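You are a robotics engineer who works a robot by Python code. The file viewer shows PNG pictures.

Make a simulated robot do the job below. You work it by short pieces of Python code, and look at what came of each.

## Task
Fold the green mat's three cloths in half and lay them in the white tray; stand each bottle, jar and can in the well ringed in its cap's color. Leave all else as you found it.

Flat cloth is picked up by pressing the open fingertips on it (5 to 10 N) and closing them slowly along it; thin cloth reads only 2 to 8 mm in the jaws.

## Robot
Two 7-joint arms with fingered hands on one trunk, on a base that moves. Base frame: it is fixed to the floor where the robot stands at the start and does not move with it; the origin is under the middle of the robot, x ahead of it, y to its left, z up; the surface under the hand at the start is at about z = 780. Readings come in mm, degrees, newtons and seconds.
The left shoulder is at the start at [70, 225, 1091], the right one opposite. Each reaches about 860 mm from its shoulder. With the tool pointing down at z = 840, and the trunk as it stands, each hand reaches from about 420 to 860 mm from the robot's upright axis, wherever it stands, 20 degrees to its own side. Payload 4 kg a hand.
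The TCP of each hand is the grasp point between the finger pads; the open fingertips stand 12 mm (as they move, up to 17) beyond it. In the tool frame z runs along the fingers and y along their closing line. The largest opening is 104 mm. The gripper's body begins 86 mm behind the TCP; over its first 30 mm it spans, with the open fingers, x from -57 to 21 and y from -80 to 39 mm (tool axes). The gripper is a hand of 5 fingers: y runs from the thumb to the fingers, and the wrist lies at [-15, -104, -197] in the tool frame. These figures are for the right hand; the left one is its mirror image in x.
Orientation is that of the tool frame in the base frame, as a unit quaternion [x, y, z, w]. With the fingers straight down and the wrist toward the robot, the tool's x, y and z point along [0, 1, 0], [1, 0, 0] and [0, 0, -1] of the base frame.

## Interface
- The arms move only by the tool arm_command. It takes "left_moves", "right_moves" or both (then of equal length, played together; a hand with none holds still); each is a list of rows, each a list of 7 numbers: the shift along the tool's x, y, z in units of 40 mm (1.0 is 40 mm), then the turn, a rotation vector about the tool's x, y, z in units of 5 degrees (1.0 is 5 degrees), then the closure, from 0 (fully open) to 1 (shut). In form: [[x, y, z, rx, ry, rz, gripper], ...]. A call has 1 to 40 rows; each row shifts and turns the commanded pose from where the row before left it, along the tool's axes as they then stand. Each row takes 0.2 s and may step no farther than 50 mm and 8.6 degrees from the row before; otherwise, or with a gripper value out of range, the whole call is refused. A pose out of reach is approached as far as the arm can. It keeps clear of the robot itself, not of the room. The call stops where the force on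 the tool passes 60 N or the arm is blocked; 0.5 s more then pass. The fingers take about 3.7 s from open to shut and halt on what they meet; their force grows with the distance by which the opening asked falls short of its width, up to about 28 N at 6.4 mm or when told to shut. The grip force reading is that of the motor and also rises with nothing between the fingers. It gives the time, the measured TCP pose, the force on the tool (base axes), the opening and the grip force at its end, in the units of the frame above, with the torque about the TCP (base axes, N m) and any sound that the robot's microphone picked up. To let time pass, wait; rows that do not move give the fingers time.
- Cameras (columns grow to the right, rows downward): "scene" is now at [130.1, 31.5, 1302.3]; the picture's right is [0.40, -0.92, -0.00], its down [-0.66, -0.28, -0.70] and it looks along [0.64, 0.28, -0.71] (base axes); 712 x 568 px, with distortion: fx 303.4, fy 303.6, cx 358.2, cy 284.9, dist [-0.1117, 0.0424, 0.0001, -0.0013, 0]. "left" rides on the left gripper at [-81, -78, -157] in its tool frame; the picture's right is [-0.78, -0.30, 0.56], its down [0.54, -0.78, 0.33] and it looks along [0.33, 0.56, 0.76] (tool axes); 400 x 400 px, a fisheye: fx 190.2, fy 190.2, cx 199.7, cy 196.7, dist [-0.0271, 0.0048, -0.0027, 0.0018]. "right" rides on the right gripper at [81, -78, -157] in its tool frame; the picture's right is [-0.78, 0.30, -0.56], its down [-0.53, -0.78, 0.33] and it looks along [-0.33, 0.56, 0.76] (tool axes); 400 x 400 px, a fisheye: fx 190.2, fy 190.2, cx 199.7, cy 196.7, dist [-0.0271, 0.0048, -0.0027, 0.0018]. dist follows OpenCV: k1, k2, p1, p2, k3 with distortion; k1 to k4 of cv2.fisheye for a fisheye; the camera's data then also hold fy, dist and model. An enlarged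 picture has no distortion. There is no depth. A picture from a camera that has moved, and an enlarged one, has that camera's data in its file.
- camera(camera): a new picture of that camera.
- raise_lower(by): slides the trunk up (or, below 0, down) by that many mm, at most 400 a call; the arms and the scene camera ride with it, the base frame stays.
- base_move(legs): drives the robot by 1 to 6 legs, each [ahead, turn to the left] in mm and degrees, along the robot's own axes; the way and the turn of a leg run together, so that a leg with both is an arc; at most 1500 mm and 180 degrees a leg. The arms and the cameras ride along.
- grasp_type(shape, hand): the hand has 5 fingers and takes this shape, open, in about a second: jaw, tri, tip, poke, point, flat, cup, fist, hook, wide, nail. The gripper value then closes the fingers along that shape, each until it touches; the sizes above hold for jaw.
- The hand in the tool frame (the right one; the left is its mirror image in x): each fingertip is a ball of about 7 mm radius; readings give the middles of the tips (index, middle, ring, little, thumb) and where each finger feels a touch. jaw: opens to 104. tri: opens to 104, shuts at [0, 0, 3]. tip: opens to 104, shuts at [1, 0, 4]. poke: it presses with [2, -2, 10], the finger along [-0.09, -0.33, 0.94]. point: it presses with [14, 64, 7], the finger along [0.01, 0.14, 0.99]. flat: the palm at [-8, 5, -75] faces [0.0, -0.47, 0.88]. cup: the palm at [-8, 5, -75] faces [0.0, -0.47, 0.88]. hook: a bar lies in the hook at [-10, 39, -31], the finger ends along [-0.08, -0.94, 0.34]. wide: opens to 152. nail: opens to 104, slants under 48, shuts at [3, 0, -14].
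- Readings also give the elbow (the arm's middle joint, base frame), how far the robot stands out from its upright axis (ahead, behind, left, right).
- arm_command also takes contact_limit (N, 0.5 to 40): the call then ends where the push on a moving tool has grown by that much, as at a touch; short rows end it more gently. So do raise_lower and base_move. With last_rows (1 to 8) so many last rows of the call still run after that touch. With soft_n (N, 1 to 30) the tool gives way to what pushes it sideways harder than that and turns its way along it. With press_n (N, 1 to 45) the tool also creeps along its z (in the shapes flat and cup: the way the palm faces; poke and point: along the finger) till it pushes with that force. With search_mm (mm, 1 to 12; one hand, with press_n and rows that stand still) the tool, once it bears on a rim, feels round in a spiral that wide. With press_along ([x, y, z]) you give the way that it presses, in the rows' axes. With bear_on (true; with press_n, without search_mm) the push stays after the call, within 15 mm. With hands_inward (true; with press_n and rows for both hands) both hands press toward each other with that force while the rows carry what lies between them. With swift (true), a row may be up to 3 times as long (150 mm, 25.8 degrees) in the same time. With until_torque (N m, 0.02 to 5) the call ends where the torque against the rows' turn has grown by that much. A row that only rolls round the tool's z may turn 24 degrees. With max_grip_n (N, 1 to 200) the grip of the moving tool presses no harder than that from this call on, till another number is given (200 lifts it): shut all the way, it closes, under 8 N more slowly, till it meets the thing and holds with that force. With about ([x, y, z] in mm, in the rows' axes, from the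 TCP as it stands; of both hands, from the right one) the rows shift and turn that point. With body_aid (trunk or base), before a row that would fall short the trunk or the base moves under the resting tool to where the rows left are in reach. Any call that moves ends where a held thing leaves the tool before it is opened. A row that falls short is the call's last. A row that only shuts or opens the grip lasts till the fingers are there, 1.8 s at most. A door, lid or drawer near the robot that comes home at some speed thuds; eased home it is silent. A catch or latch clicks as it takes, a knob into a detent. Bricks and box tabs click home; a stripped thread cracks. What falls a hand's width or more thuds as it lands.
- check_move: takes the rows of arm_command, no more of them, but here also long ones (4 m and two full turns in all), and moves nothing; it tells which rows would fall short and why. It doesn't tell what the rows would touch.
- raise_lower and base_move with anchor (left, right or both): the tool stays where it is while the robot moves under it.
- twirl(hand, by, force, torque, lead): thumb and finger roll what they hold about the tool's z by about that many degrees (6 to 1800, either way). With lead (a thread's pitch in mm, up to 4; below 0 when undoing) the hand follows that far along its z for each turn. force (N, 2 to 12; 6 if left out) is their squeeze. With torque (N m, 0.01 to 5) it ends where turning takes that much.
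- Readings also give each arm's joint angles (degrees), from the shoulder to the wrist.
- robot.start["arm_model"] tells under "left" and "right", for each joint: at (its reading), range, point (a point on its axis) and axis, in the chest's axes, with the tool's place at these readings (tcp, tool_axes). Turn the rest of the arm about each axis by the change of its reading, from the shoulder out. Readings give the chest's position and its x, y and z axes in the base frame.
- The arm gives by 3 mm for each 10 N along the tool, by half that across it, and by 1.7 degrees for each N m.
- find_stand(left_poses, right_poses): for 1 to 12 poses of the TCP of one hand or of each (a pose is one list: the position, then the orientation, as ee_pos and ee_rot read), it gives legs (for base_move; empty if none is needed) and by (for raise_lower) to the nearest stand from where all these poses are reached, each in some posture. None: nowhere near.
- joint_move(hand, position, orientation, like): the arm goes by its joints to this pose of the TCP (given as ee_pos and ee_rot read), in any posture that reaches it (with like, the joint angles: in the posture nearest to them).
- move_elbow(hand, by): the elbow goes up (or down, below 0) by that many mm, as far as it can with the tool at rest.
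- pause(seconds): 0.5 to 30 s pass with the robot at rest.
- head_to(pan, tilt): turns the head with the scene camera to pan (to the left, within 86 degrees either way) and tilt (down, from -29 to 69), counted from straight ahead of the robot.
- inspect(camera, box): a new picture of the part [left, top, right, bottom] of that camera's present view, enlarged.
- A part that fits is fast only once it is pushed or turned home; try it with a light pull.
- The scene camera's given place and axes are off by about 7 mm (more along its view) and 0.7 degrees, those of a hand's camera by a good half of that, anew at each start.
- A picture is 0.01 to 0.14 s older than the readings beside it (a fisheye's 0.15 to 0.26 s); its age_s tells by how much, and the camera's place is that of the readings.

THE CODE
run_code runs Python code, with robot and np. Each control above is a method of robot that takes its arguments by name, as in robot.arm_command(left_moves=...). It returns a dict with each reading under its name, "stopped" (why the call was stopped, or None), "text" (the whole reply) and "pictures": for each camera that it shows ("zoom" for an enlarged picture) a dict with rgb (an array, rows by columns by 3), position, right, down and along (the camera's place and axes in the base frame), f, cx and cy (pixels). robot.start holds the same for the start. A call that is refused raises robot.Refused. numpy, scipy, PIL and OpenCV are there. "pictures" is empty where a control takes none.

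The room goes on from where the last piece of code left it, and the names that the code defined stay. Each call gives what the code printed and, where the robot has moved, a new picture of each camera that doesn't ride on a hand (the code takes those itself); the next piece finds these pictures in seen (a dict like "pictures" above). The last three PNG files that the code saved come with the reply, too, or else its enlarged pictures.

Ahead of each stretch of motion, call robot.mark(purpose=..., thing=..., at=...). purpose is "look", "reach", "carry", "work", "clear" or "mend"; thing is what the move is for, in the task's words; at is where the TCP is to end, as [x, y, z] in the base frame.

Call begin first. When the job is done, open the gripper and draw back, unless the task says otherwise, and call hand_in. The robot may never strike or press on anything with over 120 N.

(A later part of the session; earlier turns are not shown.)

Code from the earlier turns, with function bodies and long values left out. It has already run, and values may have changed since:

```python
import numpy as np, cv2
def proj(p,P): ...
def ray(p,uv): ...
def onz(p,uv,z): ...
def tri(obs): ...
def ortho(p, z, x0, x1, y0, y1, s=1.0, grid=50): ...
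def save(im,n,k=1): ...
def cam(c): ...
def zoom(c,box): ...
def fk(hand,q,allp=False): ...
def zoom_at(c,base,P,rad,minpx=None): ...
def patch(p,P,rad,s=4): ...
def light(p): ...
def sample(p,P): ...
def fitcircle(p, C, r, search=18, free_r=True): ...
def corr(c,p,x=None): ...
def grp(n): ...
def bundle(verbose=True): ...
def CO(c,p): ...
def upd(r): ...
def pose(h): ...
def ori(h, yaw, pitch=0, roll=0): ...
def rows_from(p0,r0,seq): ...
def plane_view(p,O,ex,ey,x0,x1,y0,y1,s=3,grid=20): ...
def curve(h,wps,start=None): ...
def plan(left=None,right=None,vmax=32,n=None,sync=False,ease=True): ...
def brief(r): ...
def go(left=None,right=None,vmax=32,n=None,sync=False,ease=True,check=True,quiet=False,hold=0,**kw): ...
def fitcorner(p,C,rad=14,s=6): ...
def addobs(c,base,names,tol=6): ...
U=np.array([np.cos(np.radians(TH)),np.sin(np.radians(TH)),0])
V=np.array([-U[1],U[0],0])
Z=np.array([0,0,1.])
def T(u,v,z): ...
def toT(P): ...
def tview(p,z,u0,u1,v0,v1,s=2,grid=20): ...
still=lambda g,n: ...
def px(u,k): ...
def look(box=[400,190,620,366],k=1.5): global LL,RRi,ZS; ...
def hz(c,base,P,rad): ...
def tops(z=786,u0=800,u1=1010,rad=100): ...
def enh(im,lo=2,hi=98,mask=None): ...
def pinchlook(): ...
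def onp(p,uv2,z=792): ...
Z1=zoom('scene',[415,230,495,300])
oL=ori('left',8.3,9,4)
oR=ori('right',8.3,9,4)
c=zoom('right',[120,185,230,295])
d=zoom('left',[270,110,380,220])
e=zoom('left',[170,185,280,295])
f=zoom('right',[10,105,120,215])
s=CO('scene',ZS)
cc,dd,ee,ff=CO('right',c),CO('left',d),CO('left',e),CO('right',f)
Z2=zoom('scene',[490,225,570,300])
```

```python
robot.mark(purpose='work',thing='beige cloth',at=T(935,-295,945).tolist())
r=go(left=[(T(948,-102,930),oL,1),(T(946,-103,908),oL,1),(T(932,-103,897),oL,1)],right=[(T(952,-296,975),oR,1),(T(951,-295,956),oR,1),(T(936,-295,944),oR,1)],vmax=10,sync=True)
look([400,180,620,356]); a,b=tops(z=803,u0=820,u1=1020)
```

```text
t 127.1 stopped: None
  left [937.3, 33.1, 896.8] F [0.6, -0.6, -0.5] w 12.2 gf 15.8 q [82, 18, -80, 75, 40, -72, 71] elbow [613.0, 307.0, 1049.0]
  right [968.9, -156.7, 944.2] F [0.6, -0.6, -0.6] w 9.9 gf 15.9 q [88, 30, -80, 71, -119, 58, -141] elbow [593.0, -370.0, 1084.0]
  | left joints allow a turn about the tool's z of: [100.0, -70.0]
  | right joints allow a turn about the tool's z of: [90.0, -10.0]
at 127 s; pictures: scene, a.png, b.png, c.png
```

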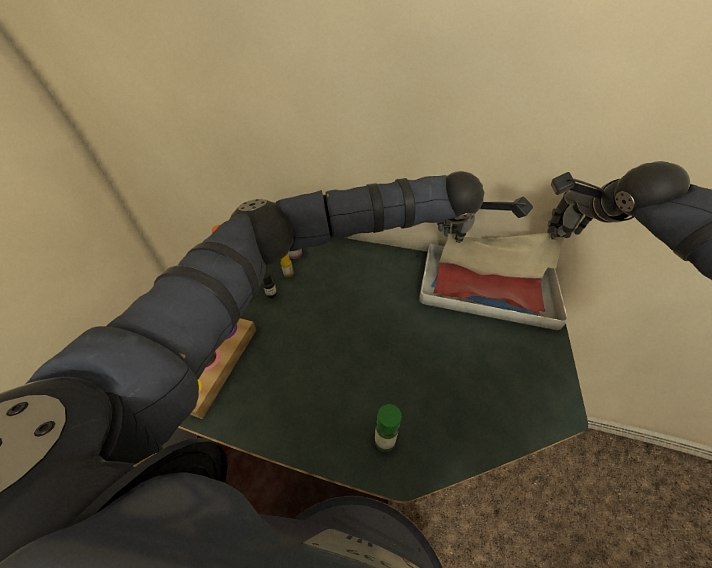

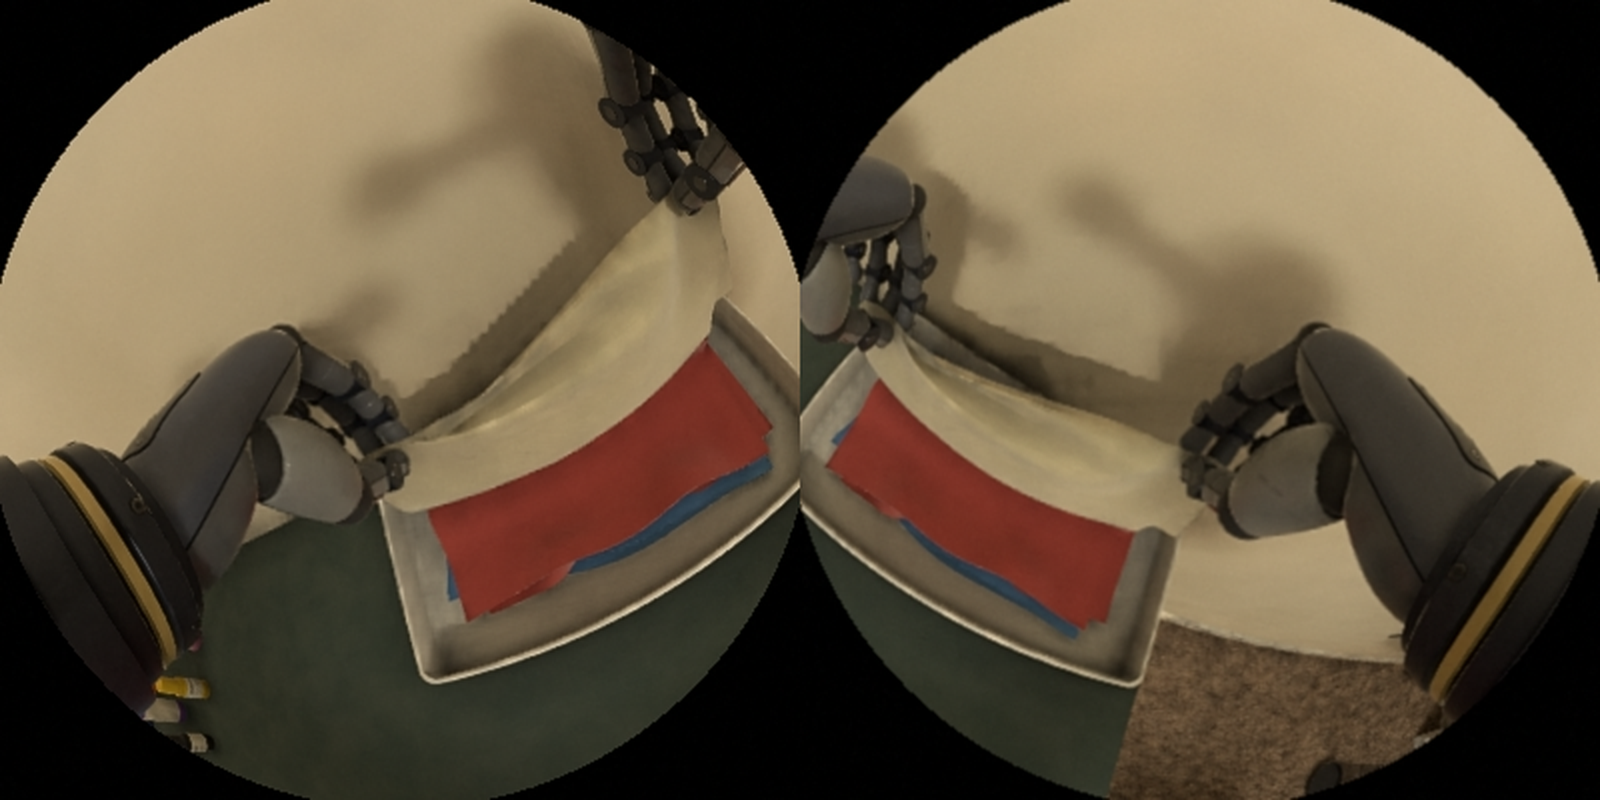

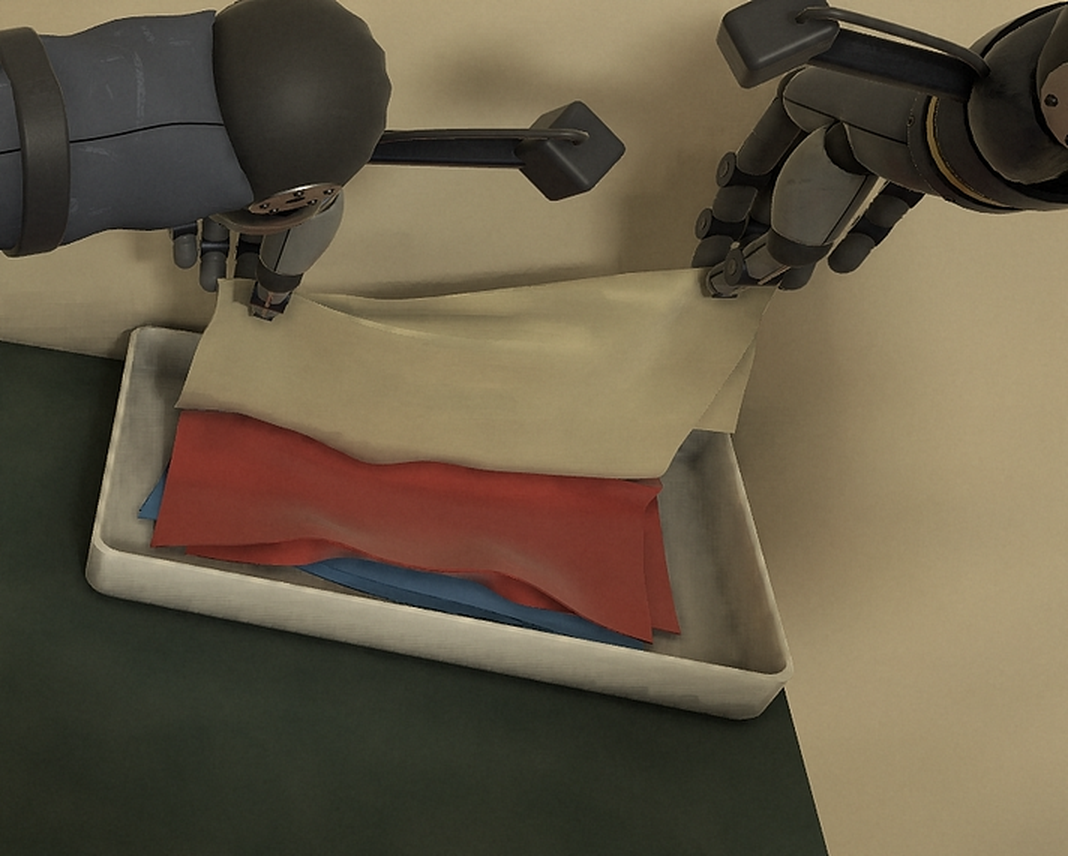

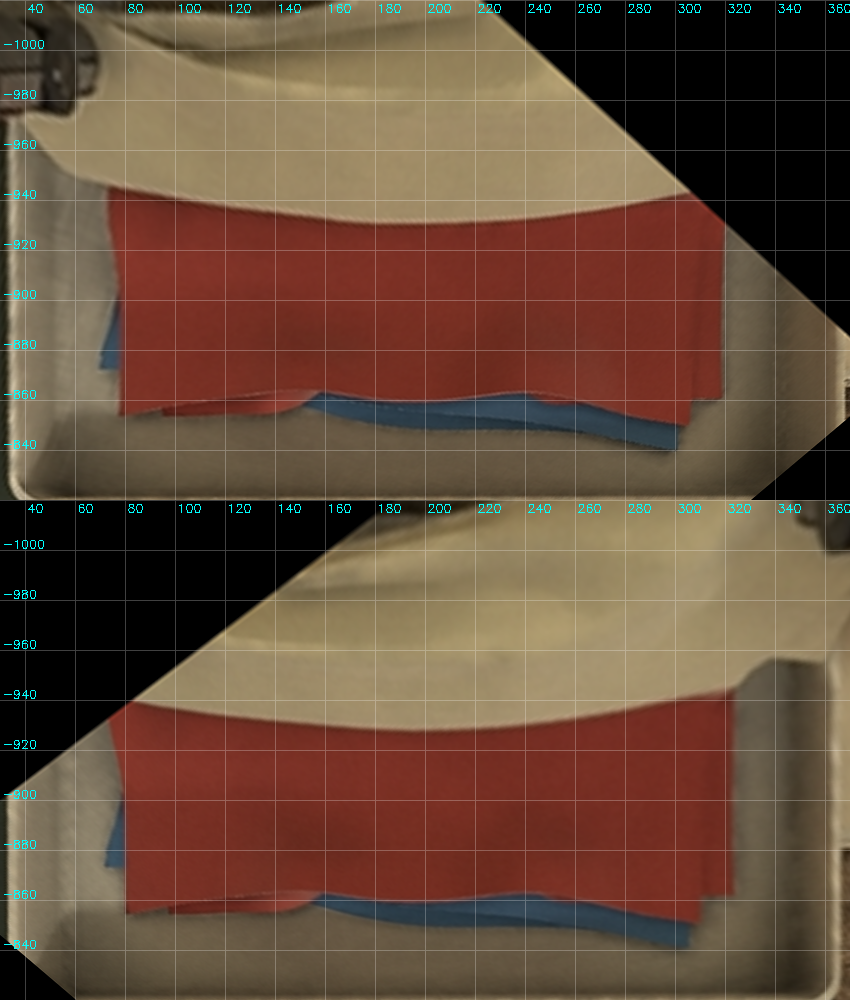

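```python
robot.mark(purpose='work',thing='beige cloth',at=T(950,-298,890).tolist())
r=go(left=[(T(932,-101,894),oL,1),(T(932,-101,892),oL,1)],right=[(T(943,-296,918),oR,1),(T(951,-298,890),oR,1)],vmax=9,sync=True)
look([400,180,620,356])
Z1=zoom('scene',[420,225,490,295]); Z2=zoom('scene',[500,235,575,310])
save(np.clip(np.hstack([Z1['rgb'],Z2['rgb']])*1.3,0,255).astype(np.uint8),'c.png',1.1)
```

```text
t 130.1 stopped: None
  left [936.6, 33.2, 890.8] F [-0.1, -0.2, 0.4] w 12.2 gf 16.5 q [81, 18, -80, 75, 39, -71, 72] elbow [612.0, 308.0, 1045.0]
  right [983.9, -157.6, 890.1] F [1.0, -0.5, -0.8] w 9.9 gf 15.9 q [83, 28, -81, 65, -120, 51, -143] elbow [596.0, -360.0, 1059.0]
  | left joints allow a turn about the tool's z of: [100.0, -70.0]
  | right joints allow a turn about the tool's z of: [80.0, -10.0]
at 130 s; pictures: scene, a.png, b.png, c.png
```

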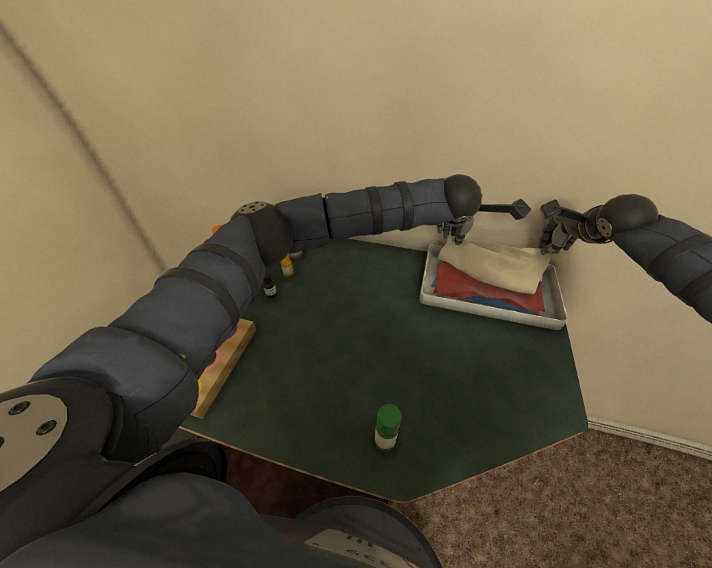

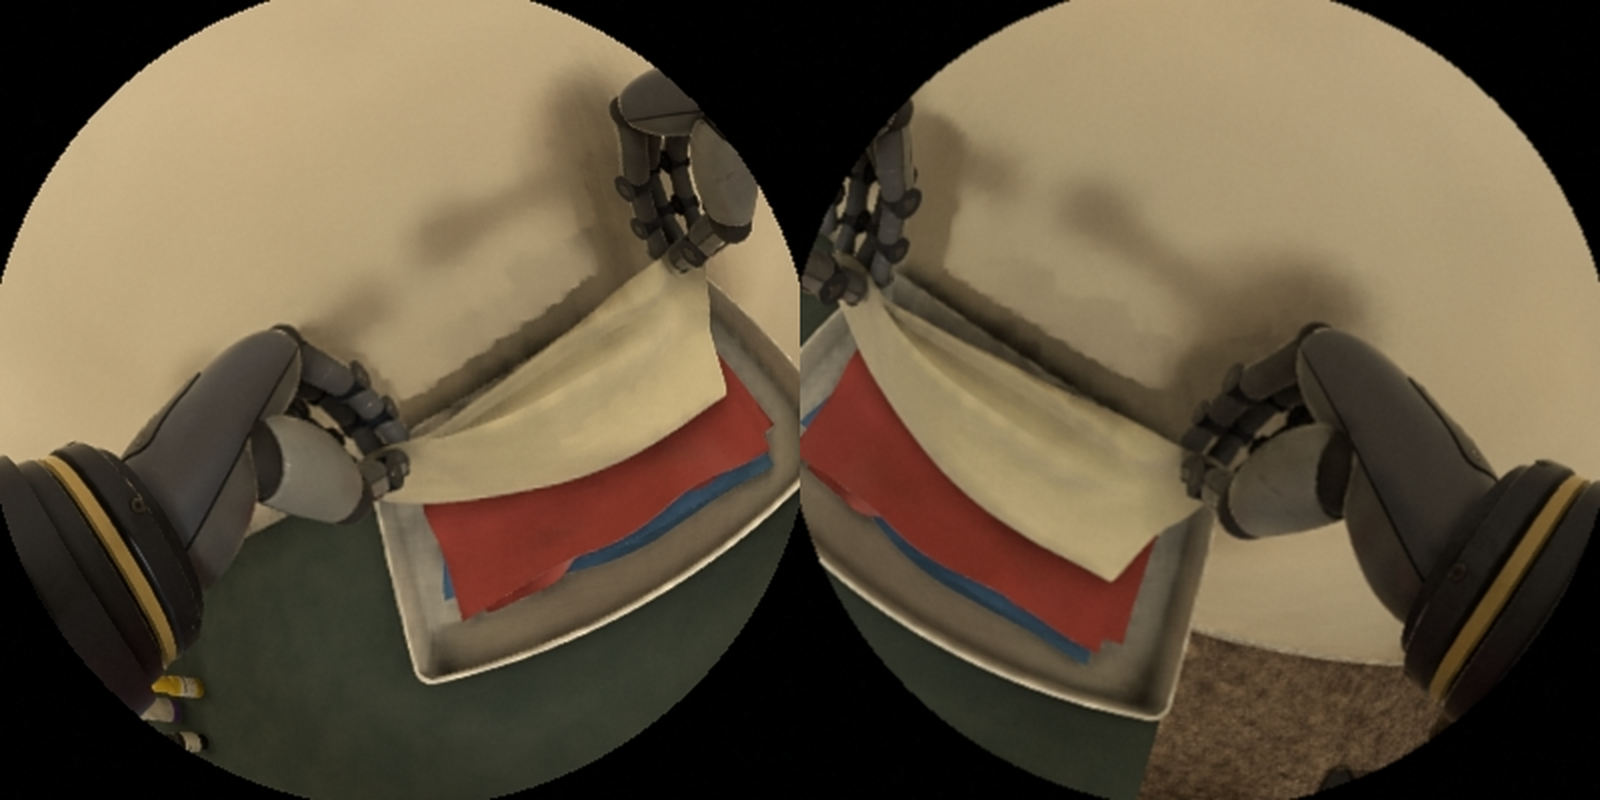

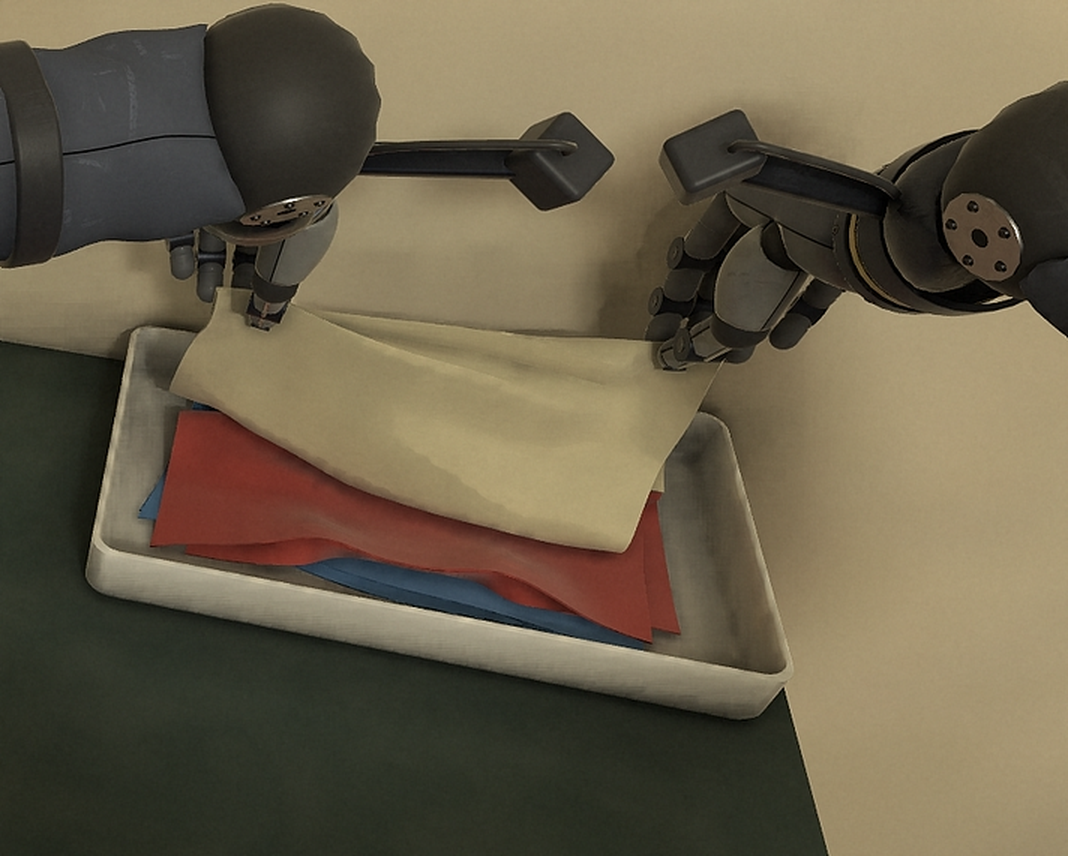

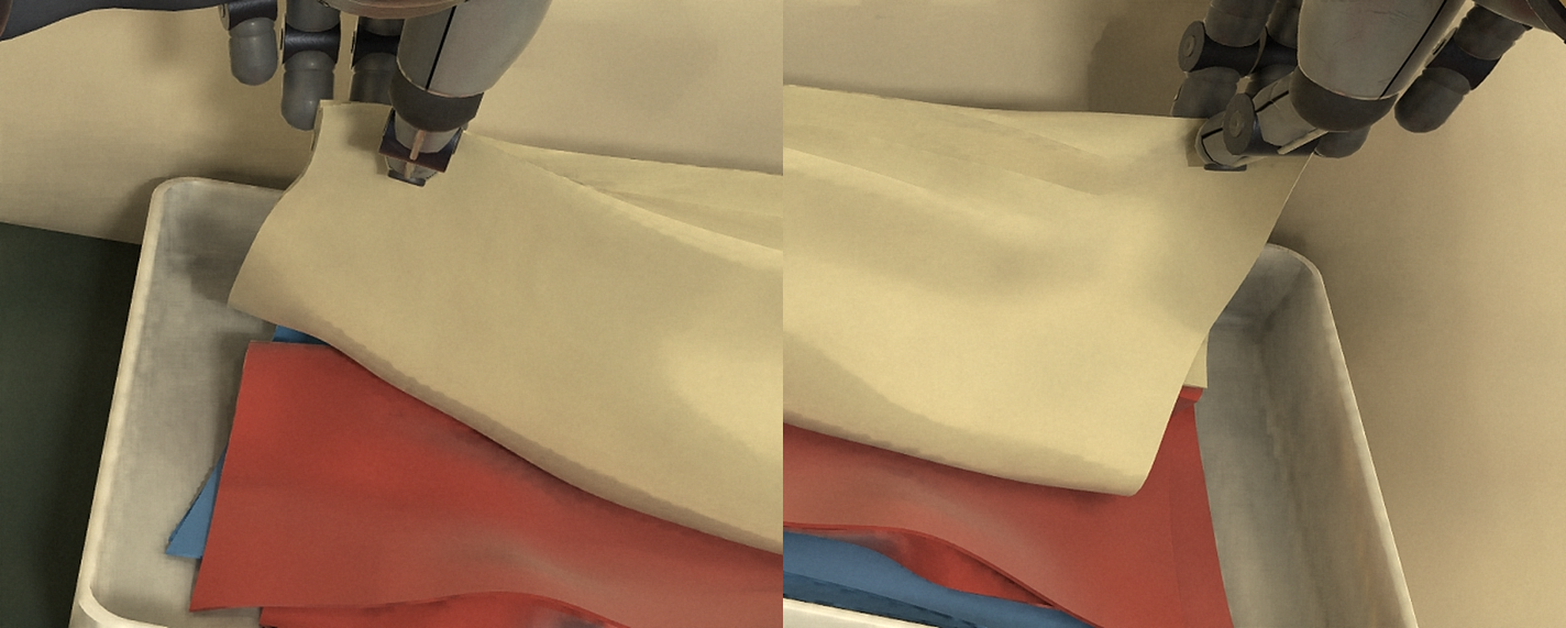

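```python
robot.mark(purpose='work',thing='beige cloth',at=T(885,-298,845).tolist())
r=go(left=[(T(918,-100,872),oL,1),(T(888,-100,843),oL,1)],right=[(T(924,-298,876),oR,1),(T(889,-298,847),oR,1)],vmax=9,sync=True)
look([400,180,620,356]); a,b=tops(z=803,u0=810,u1=1020)
```

```text
t 133.7 stopped: None
  left [893.8, 29.9, 844.1] F [0.0, -0.2, -1.0] w 12.2 gf 16.1 q [77, 21, -84, 85, 34, -74, 80] elbow [602.0, 325.0, 1022.0]
  right [922.8, -166.7, 847.4] F [-0.1, -2.0, 0.6] w 9.9 gf 16.3 q [78, 37, -83, 84, -130, 53, -130] elbow [567.0, -407.0, 1037.0]
  | left joints allow a turn about the tool's z of: [120.0, -90.0]
  | right joints allow a turn about the tool's z of: [120.0, -20.0]
at 134 s; pictures: scene, a.png, b.png, c.png
```

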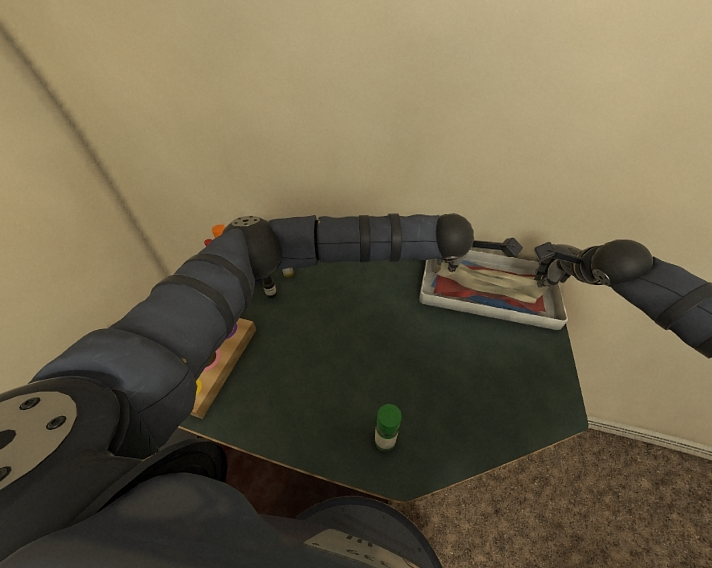

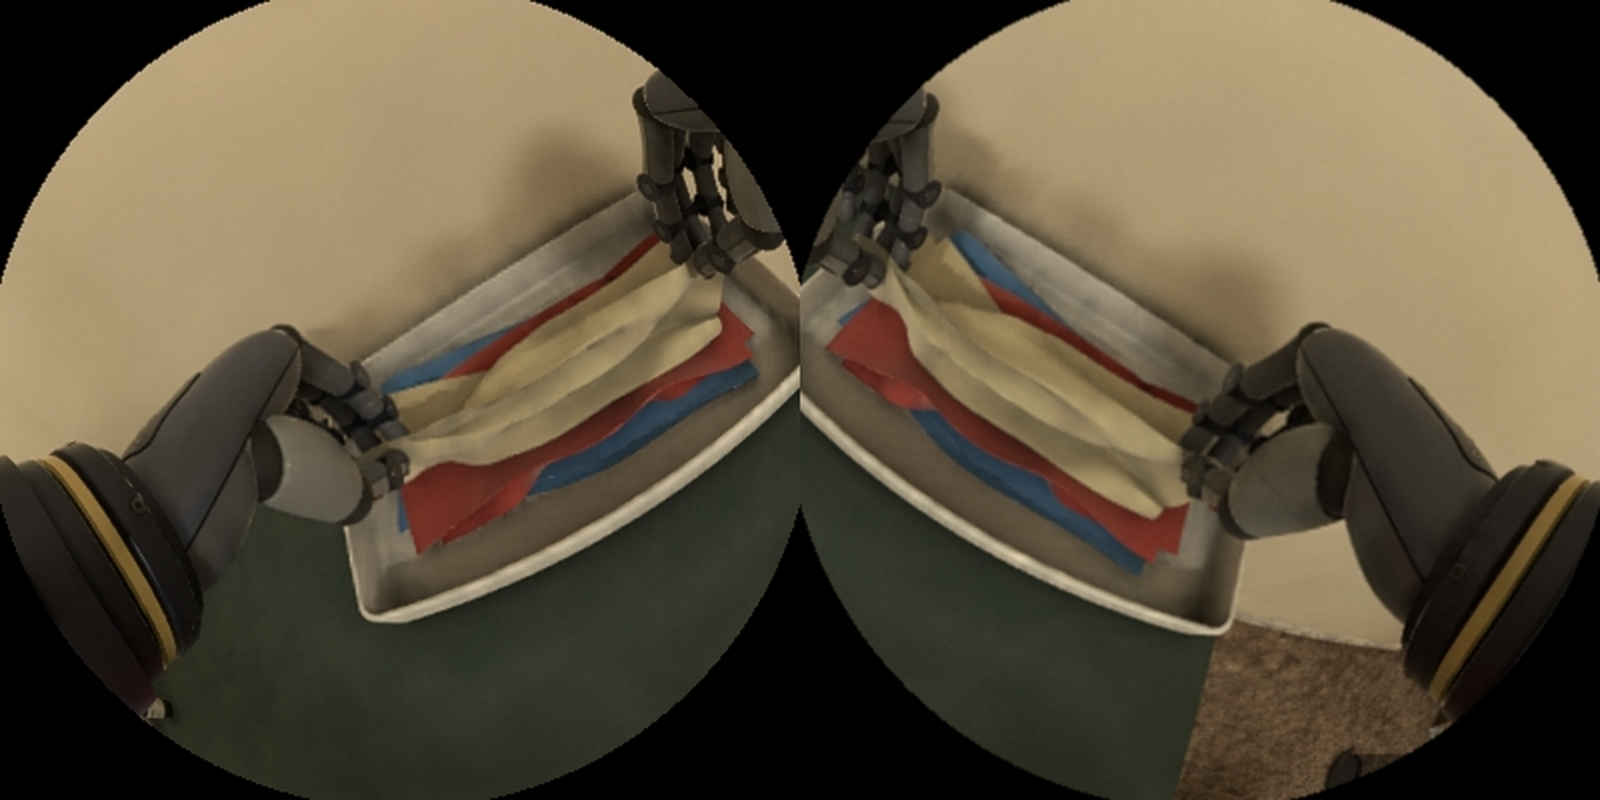

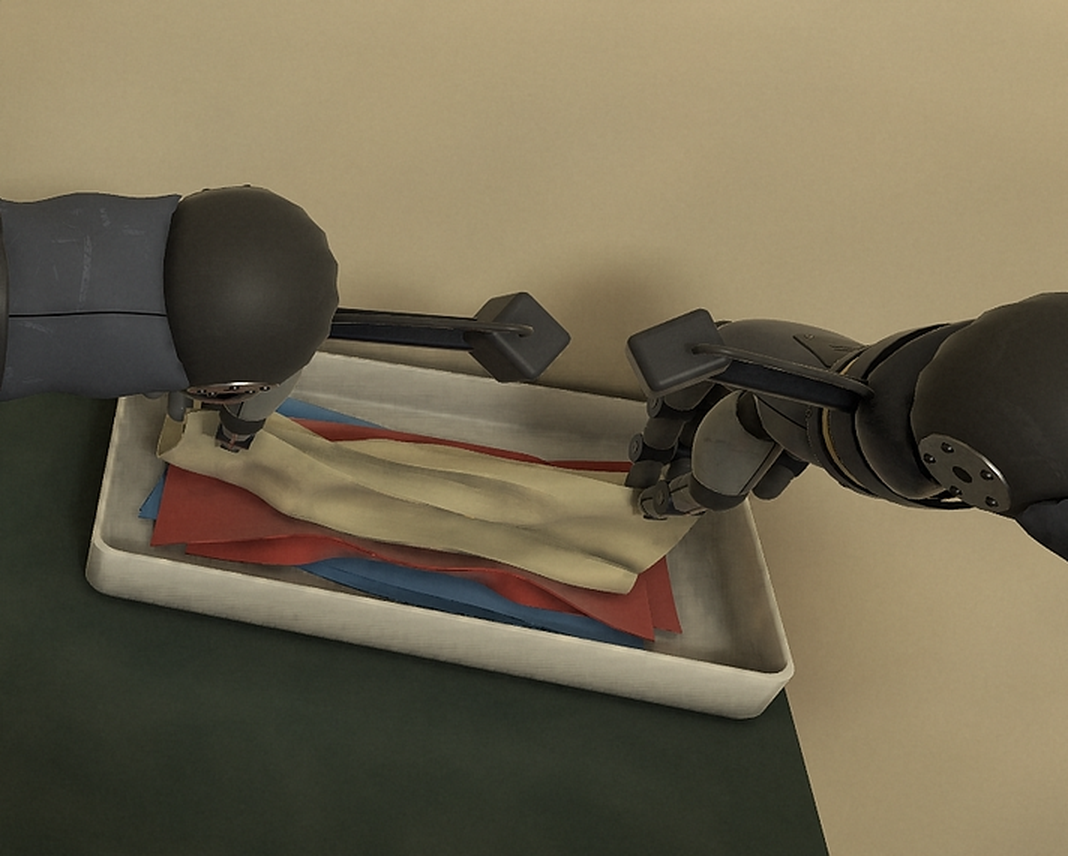

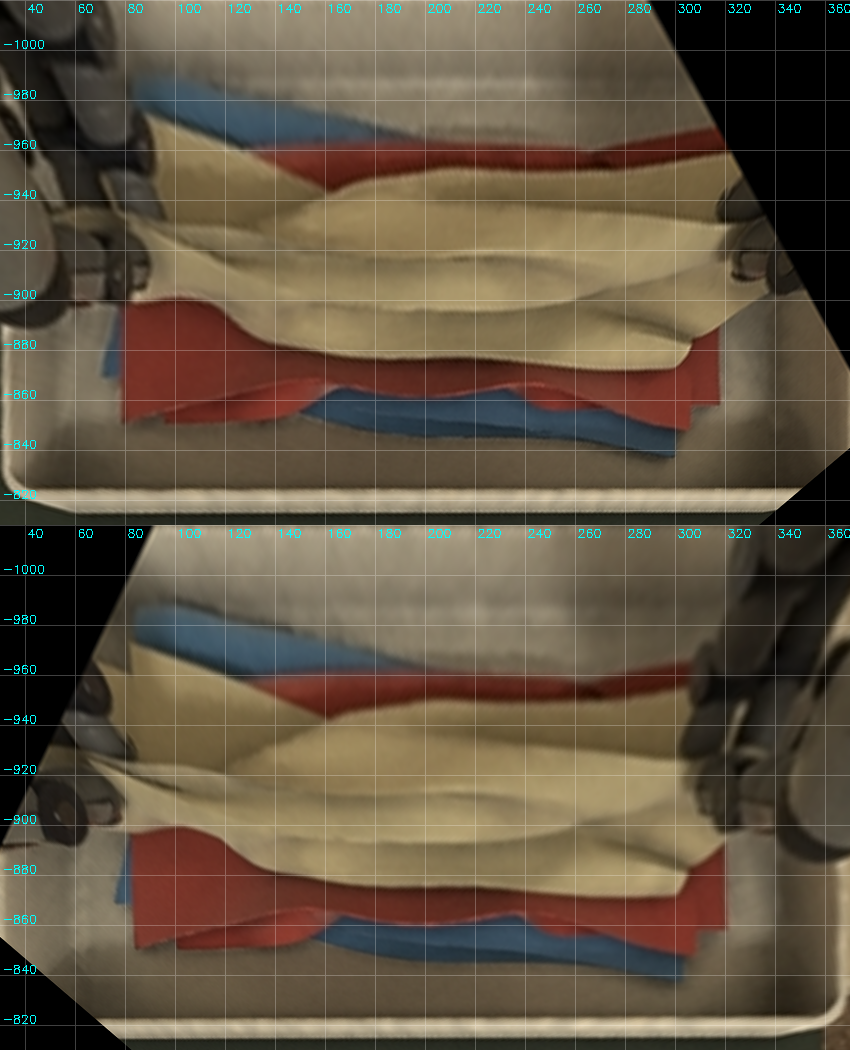

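```python
oL3=ori('left',8.3,4,4); oR3=ori('right',8.3,4,4)
robot.mark(purpose='work',thing='beige cloth',at=T(856,-300,838).tolist())
r=go(left=[(T(856,-98,838),oL3,1)],right=[(T(858,-300,840),oR3,1)],vmax=7,sync=True)
look([400,180,620,356]); a,b=tops(z=803,u0=810,u1=1020)
```

```text
t 135.5 stopped: None
  left [860.6, 26.7, 838.3] F [1.6, -1.7, -0.7] w 12.2 gf 16.1 q [76, 22, -82, 90, 38, -78, 80] elbow [599.0, 333.0, 1017.0]
  right [891.8, -172.4, 839.5] F [-0.1, 1.8, 1.9] w 9.9 gf 15.9 q [78, 40, -84, 88, -127, 57, -130] elbow [559.0, -418.0, 1040.0]
  | left joints allow a turn about the tool's z of: [130.0, -100.0]
  | right joints allow a turn about the tool's z of: [120.0, -20.0]
at 136 s; pictures: scene, a.png, b.png, c.png
```

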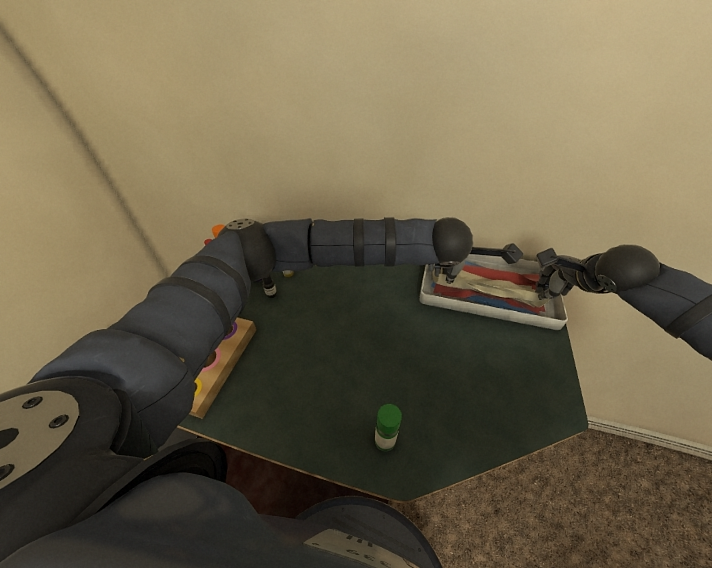

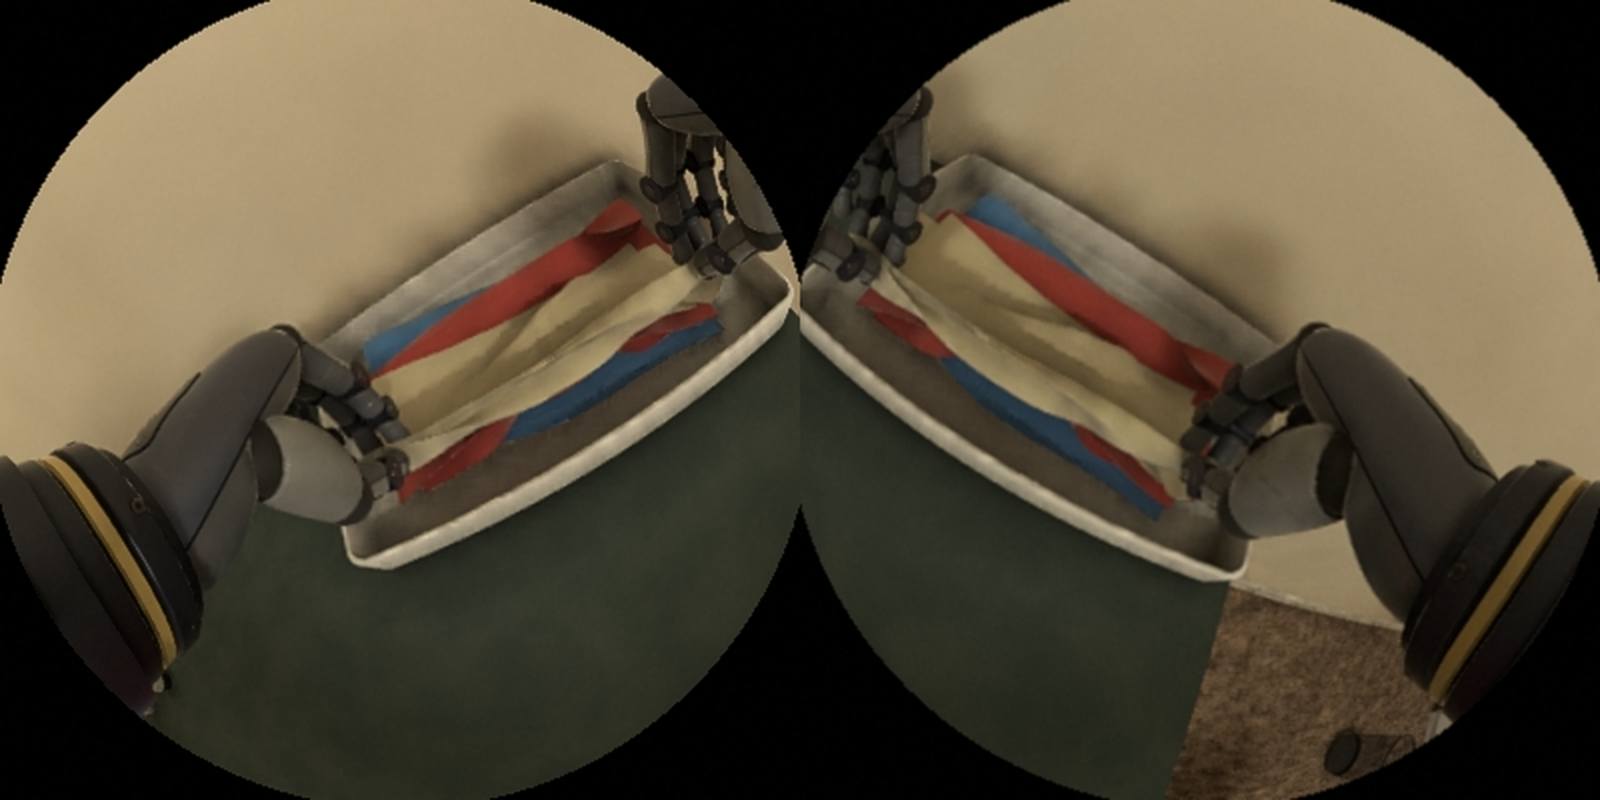

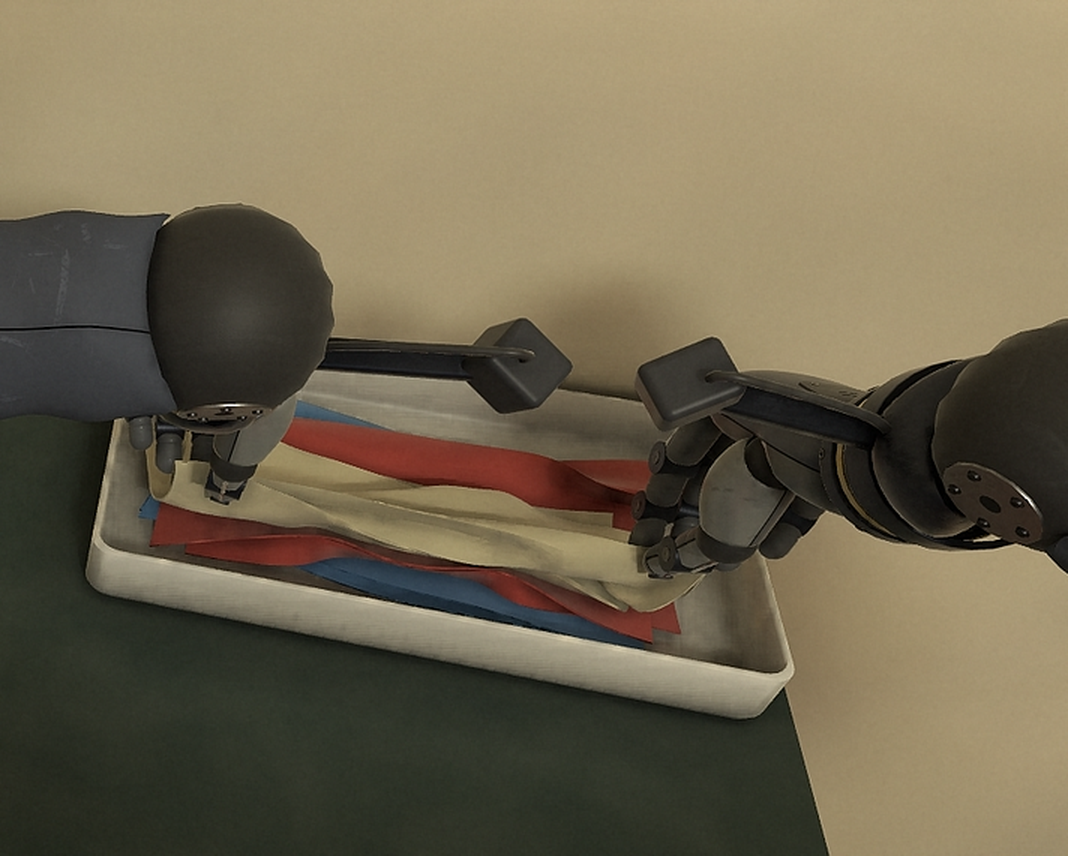

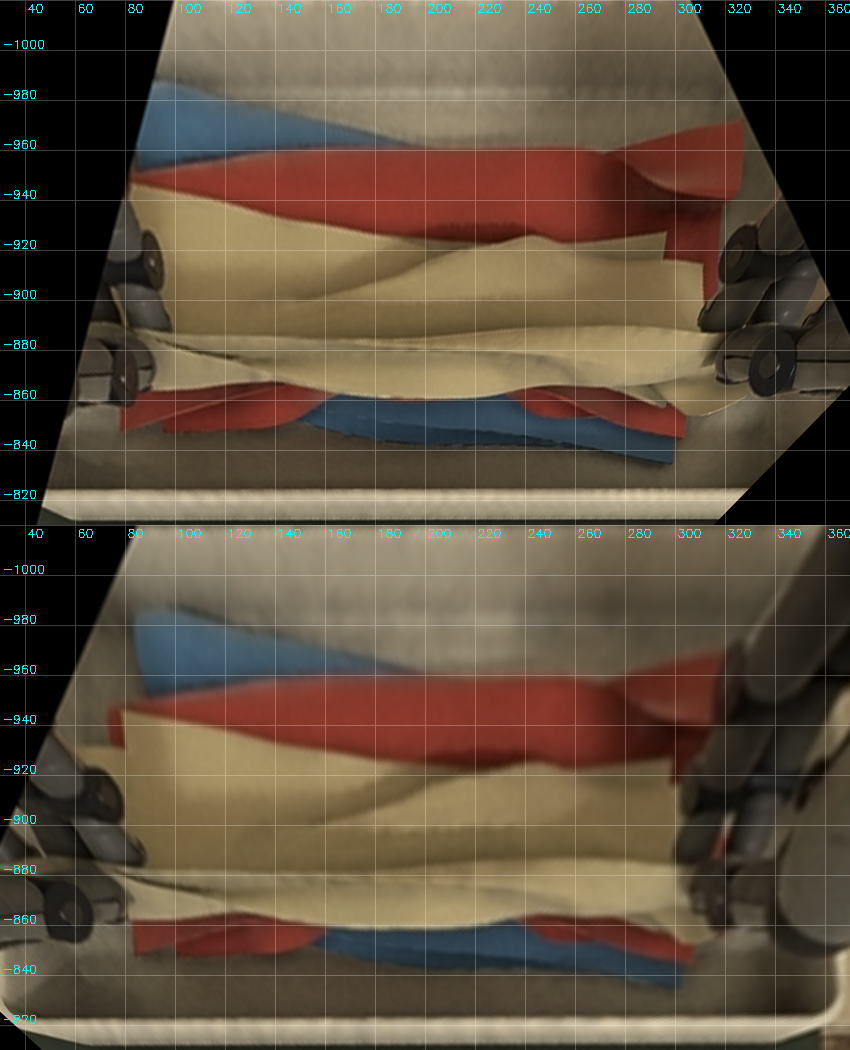

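```python
oL=ori('left',8.3,1.2,4); oR=ori('right',8.3,1.2,4)
robot.mark(purpose='mend',thing='beige cloth',at=T(600,-240,955).tolist())
lw=[(T(878,-99,900),oL,1),(T(870,-96,985),oL,1),(T(720,-50,975),oL,1),(T(612,-41,935),oL,1)]
rw=[(T(878,-299,905),oR,1),(T(870,-295,992),oR,1),(T(720,-249,985),oR,1),(T(600,-239,950),oR,1)]
mv,q=plan(lw,rw,vmax=24,sync=True); print(len(mv['left_moves']),robot.check_move(**mv)['text'][:600])
```

```text
27 every row is in reach
left fingertips at the last pose, as now bent (base frame): [[626.0, 44.0, 933.0], [624.0, 60.0, 932.0], [619.0, 78.0, 933.0], [617.0, 93.0, 944.0], [610.0, 47.0, 935.0]]
right fingertips at the last pose, as now bent (base frame): [[638.0, -143.0, 948.0], [642.0, -160.0, 947.0], [640.0, -178.0, 948.0], [644.0, -193.0, 959.0], [625.0, -151.0, 950.0]]
at 136 s; pictures: scene
```

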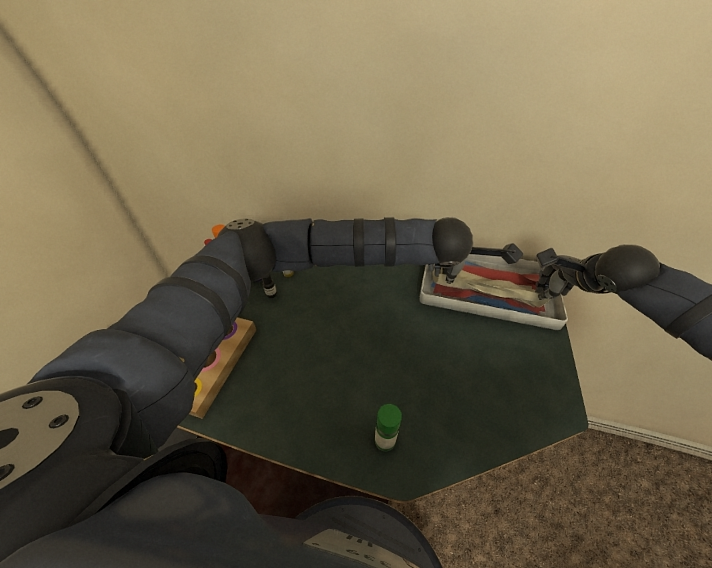

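```python
r=go(left=lw,right=rw,vmax=24,sync=True,hold=2)
look([330,240,620,470])
```

```text
t 142.1 stopped: None
  left [611.6, 48.7, 935.4] F [-0.2, 0.0, -0.1] w 12.2 gf 15.5 q [101, 31, -91, 141, 64, -99, 117] elbow [583.0, 380.0, 1146.0]
  right [629.0, -151.8, 950.7] F [0.3, 0.5, -1.3] w 9.9 gf 15.9 q [91, 55, -77, 143, -115, 88, -100] elbow [502.0, -484.0, 1101.0]
  | left_mean force: [0.25, 0.3, -0.06]
  | right_mean force: [0.39, 0.06, -1.54]
  | left joints allow a turn about the tool's z of: [280.0, -60.0]
  | right joints allow a turn about the tool's z of: [300.0, -40.0]
at 142 s; pictures: scene, a.png, b.png
```

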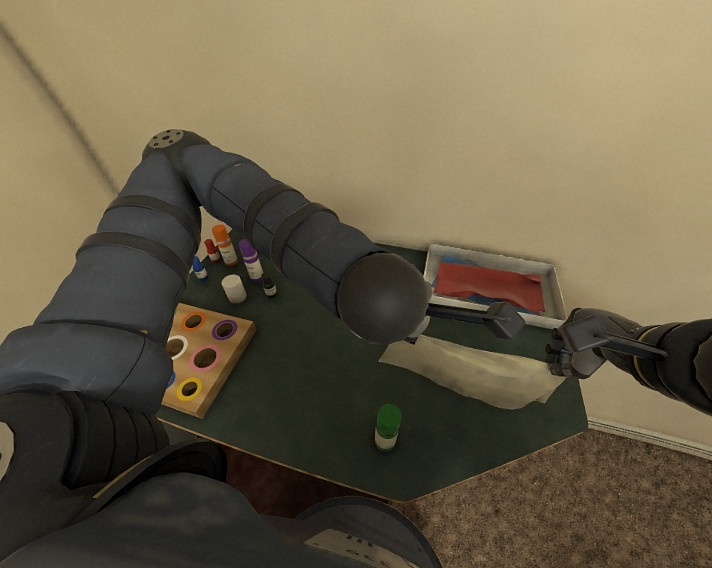

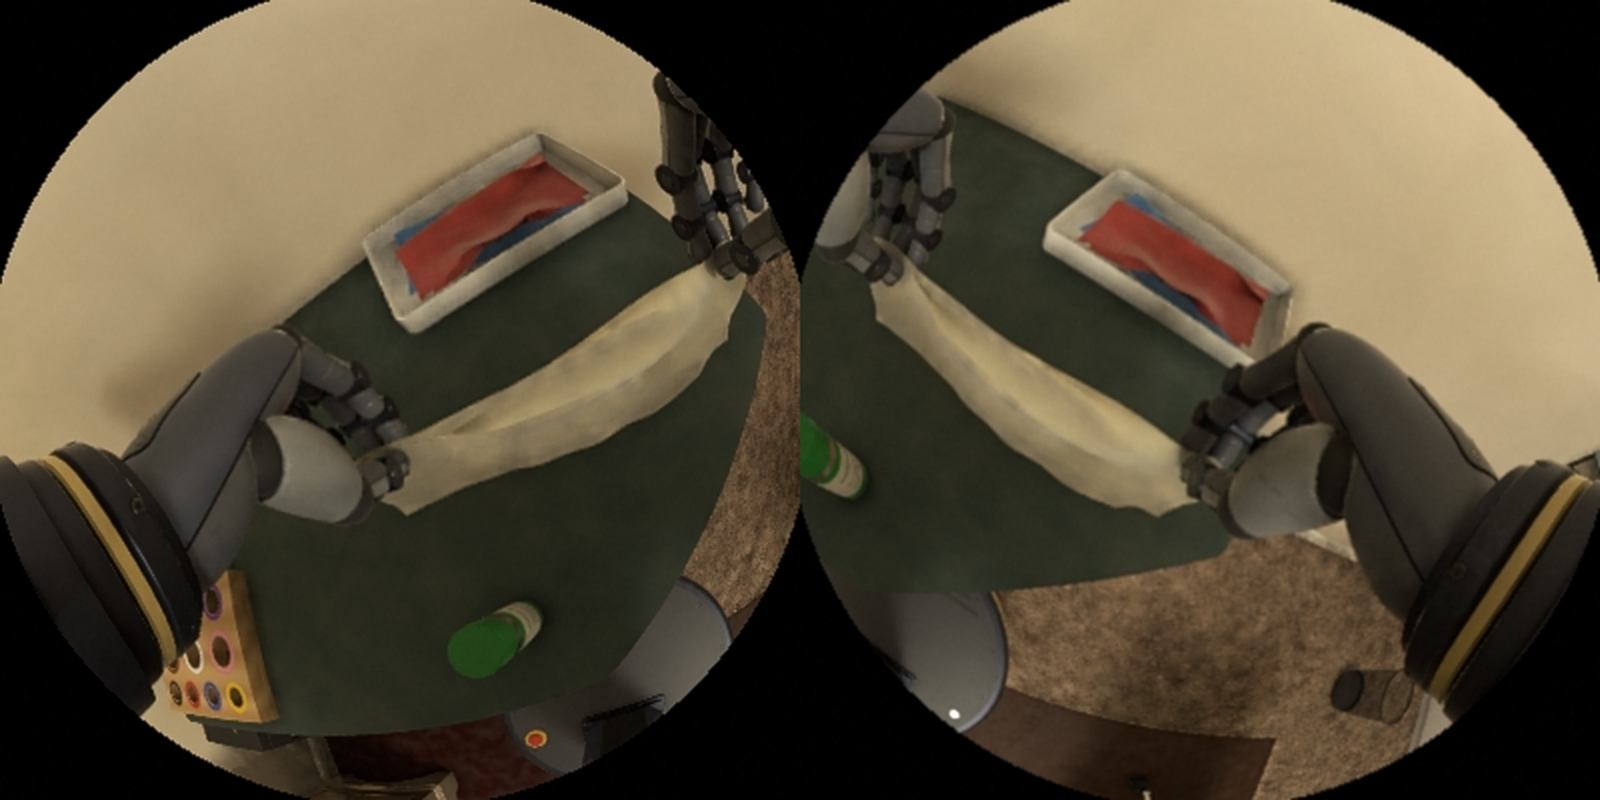

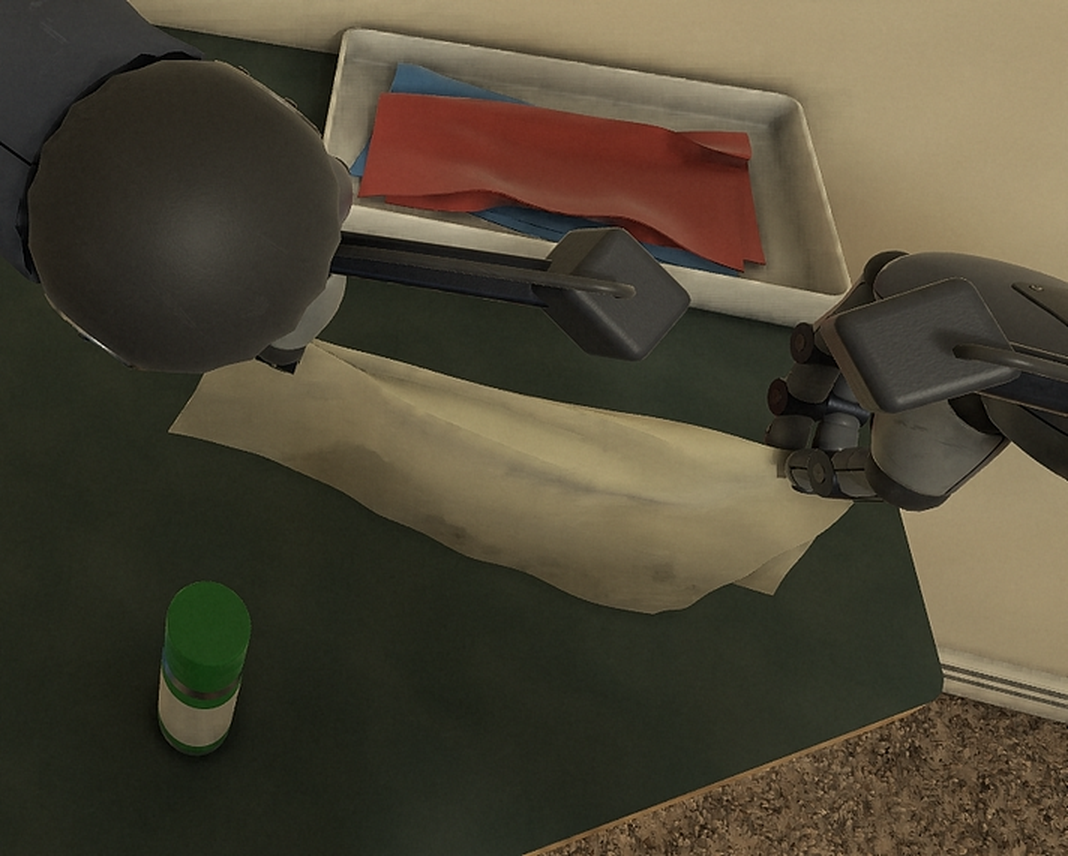

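```python
robot.mark(purpose='mend',thing='beige cloth',at=T(768,-239,798).tolist())
lw=[(T(625,-41,905),oL,1),(T(660,-41,875),oL,1),(T(708,-41,845),oL,1),(T(750,-41,812),oL,1),(T(768,-41,800),oL,1)]
rw=[(T(618,-237,935),oR,1),(T(660,-236,912),oR,1),(T(708,-238,866),oR,1),(T(750,-240,816),oR,1),(T(768,-240,798),oR,1)]
r=go(left=lw,right=rw,vmax=13,sync=True)
look([330,240,620,470]); save(tview(CO('scene',ZS),782,560,840,-300,40,3),'c.png')
```

```text
t 147.6 stopped: None
  left [766.9, 69.3, 800.0] F [-1.7, -0.2, 0.8] w 12.2 gf 16.2 q [87, 33, -105, 111, 41, -73, 101] elbow [581.0, 391.0, 1071.0]
  right [793.9, -126.7, 798.3] F [-1.1, -1.1, 0.5] w 8.8 gf 16.1 q [75, 42, -89, 107, -137, 65, -111] elbow [549.0, -428.0, 1025.0]
  | left joints allow a turn about the tool's z of: [60.0, -100.0]
  | right joints allow a turn about the tool's z of: [310.0, -40.0]
at 148 s; pictures: scene, a.png, b.png, c.png
```

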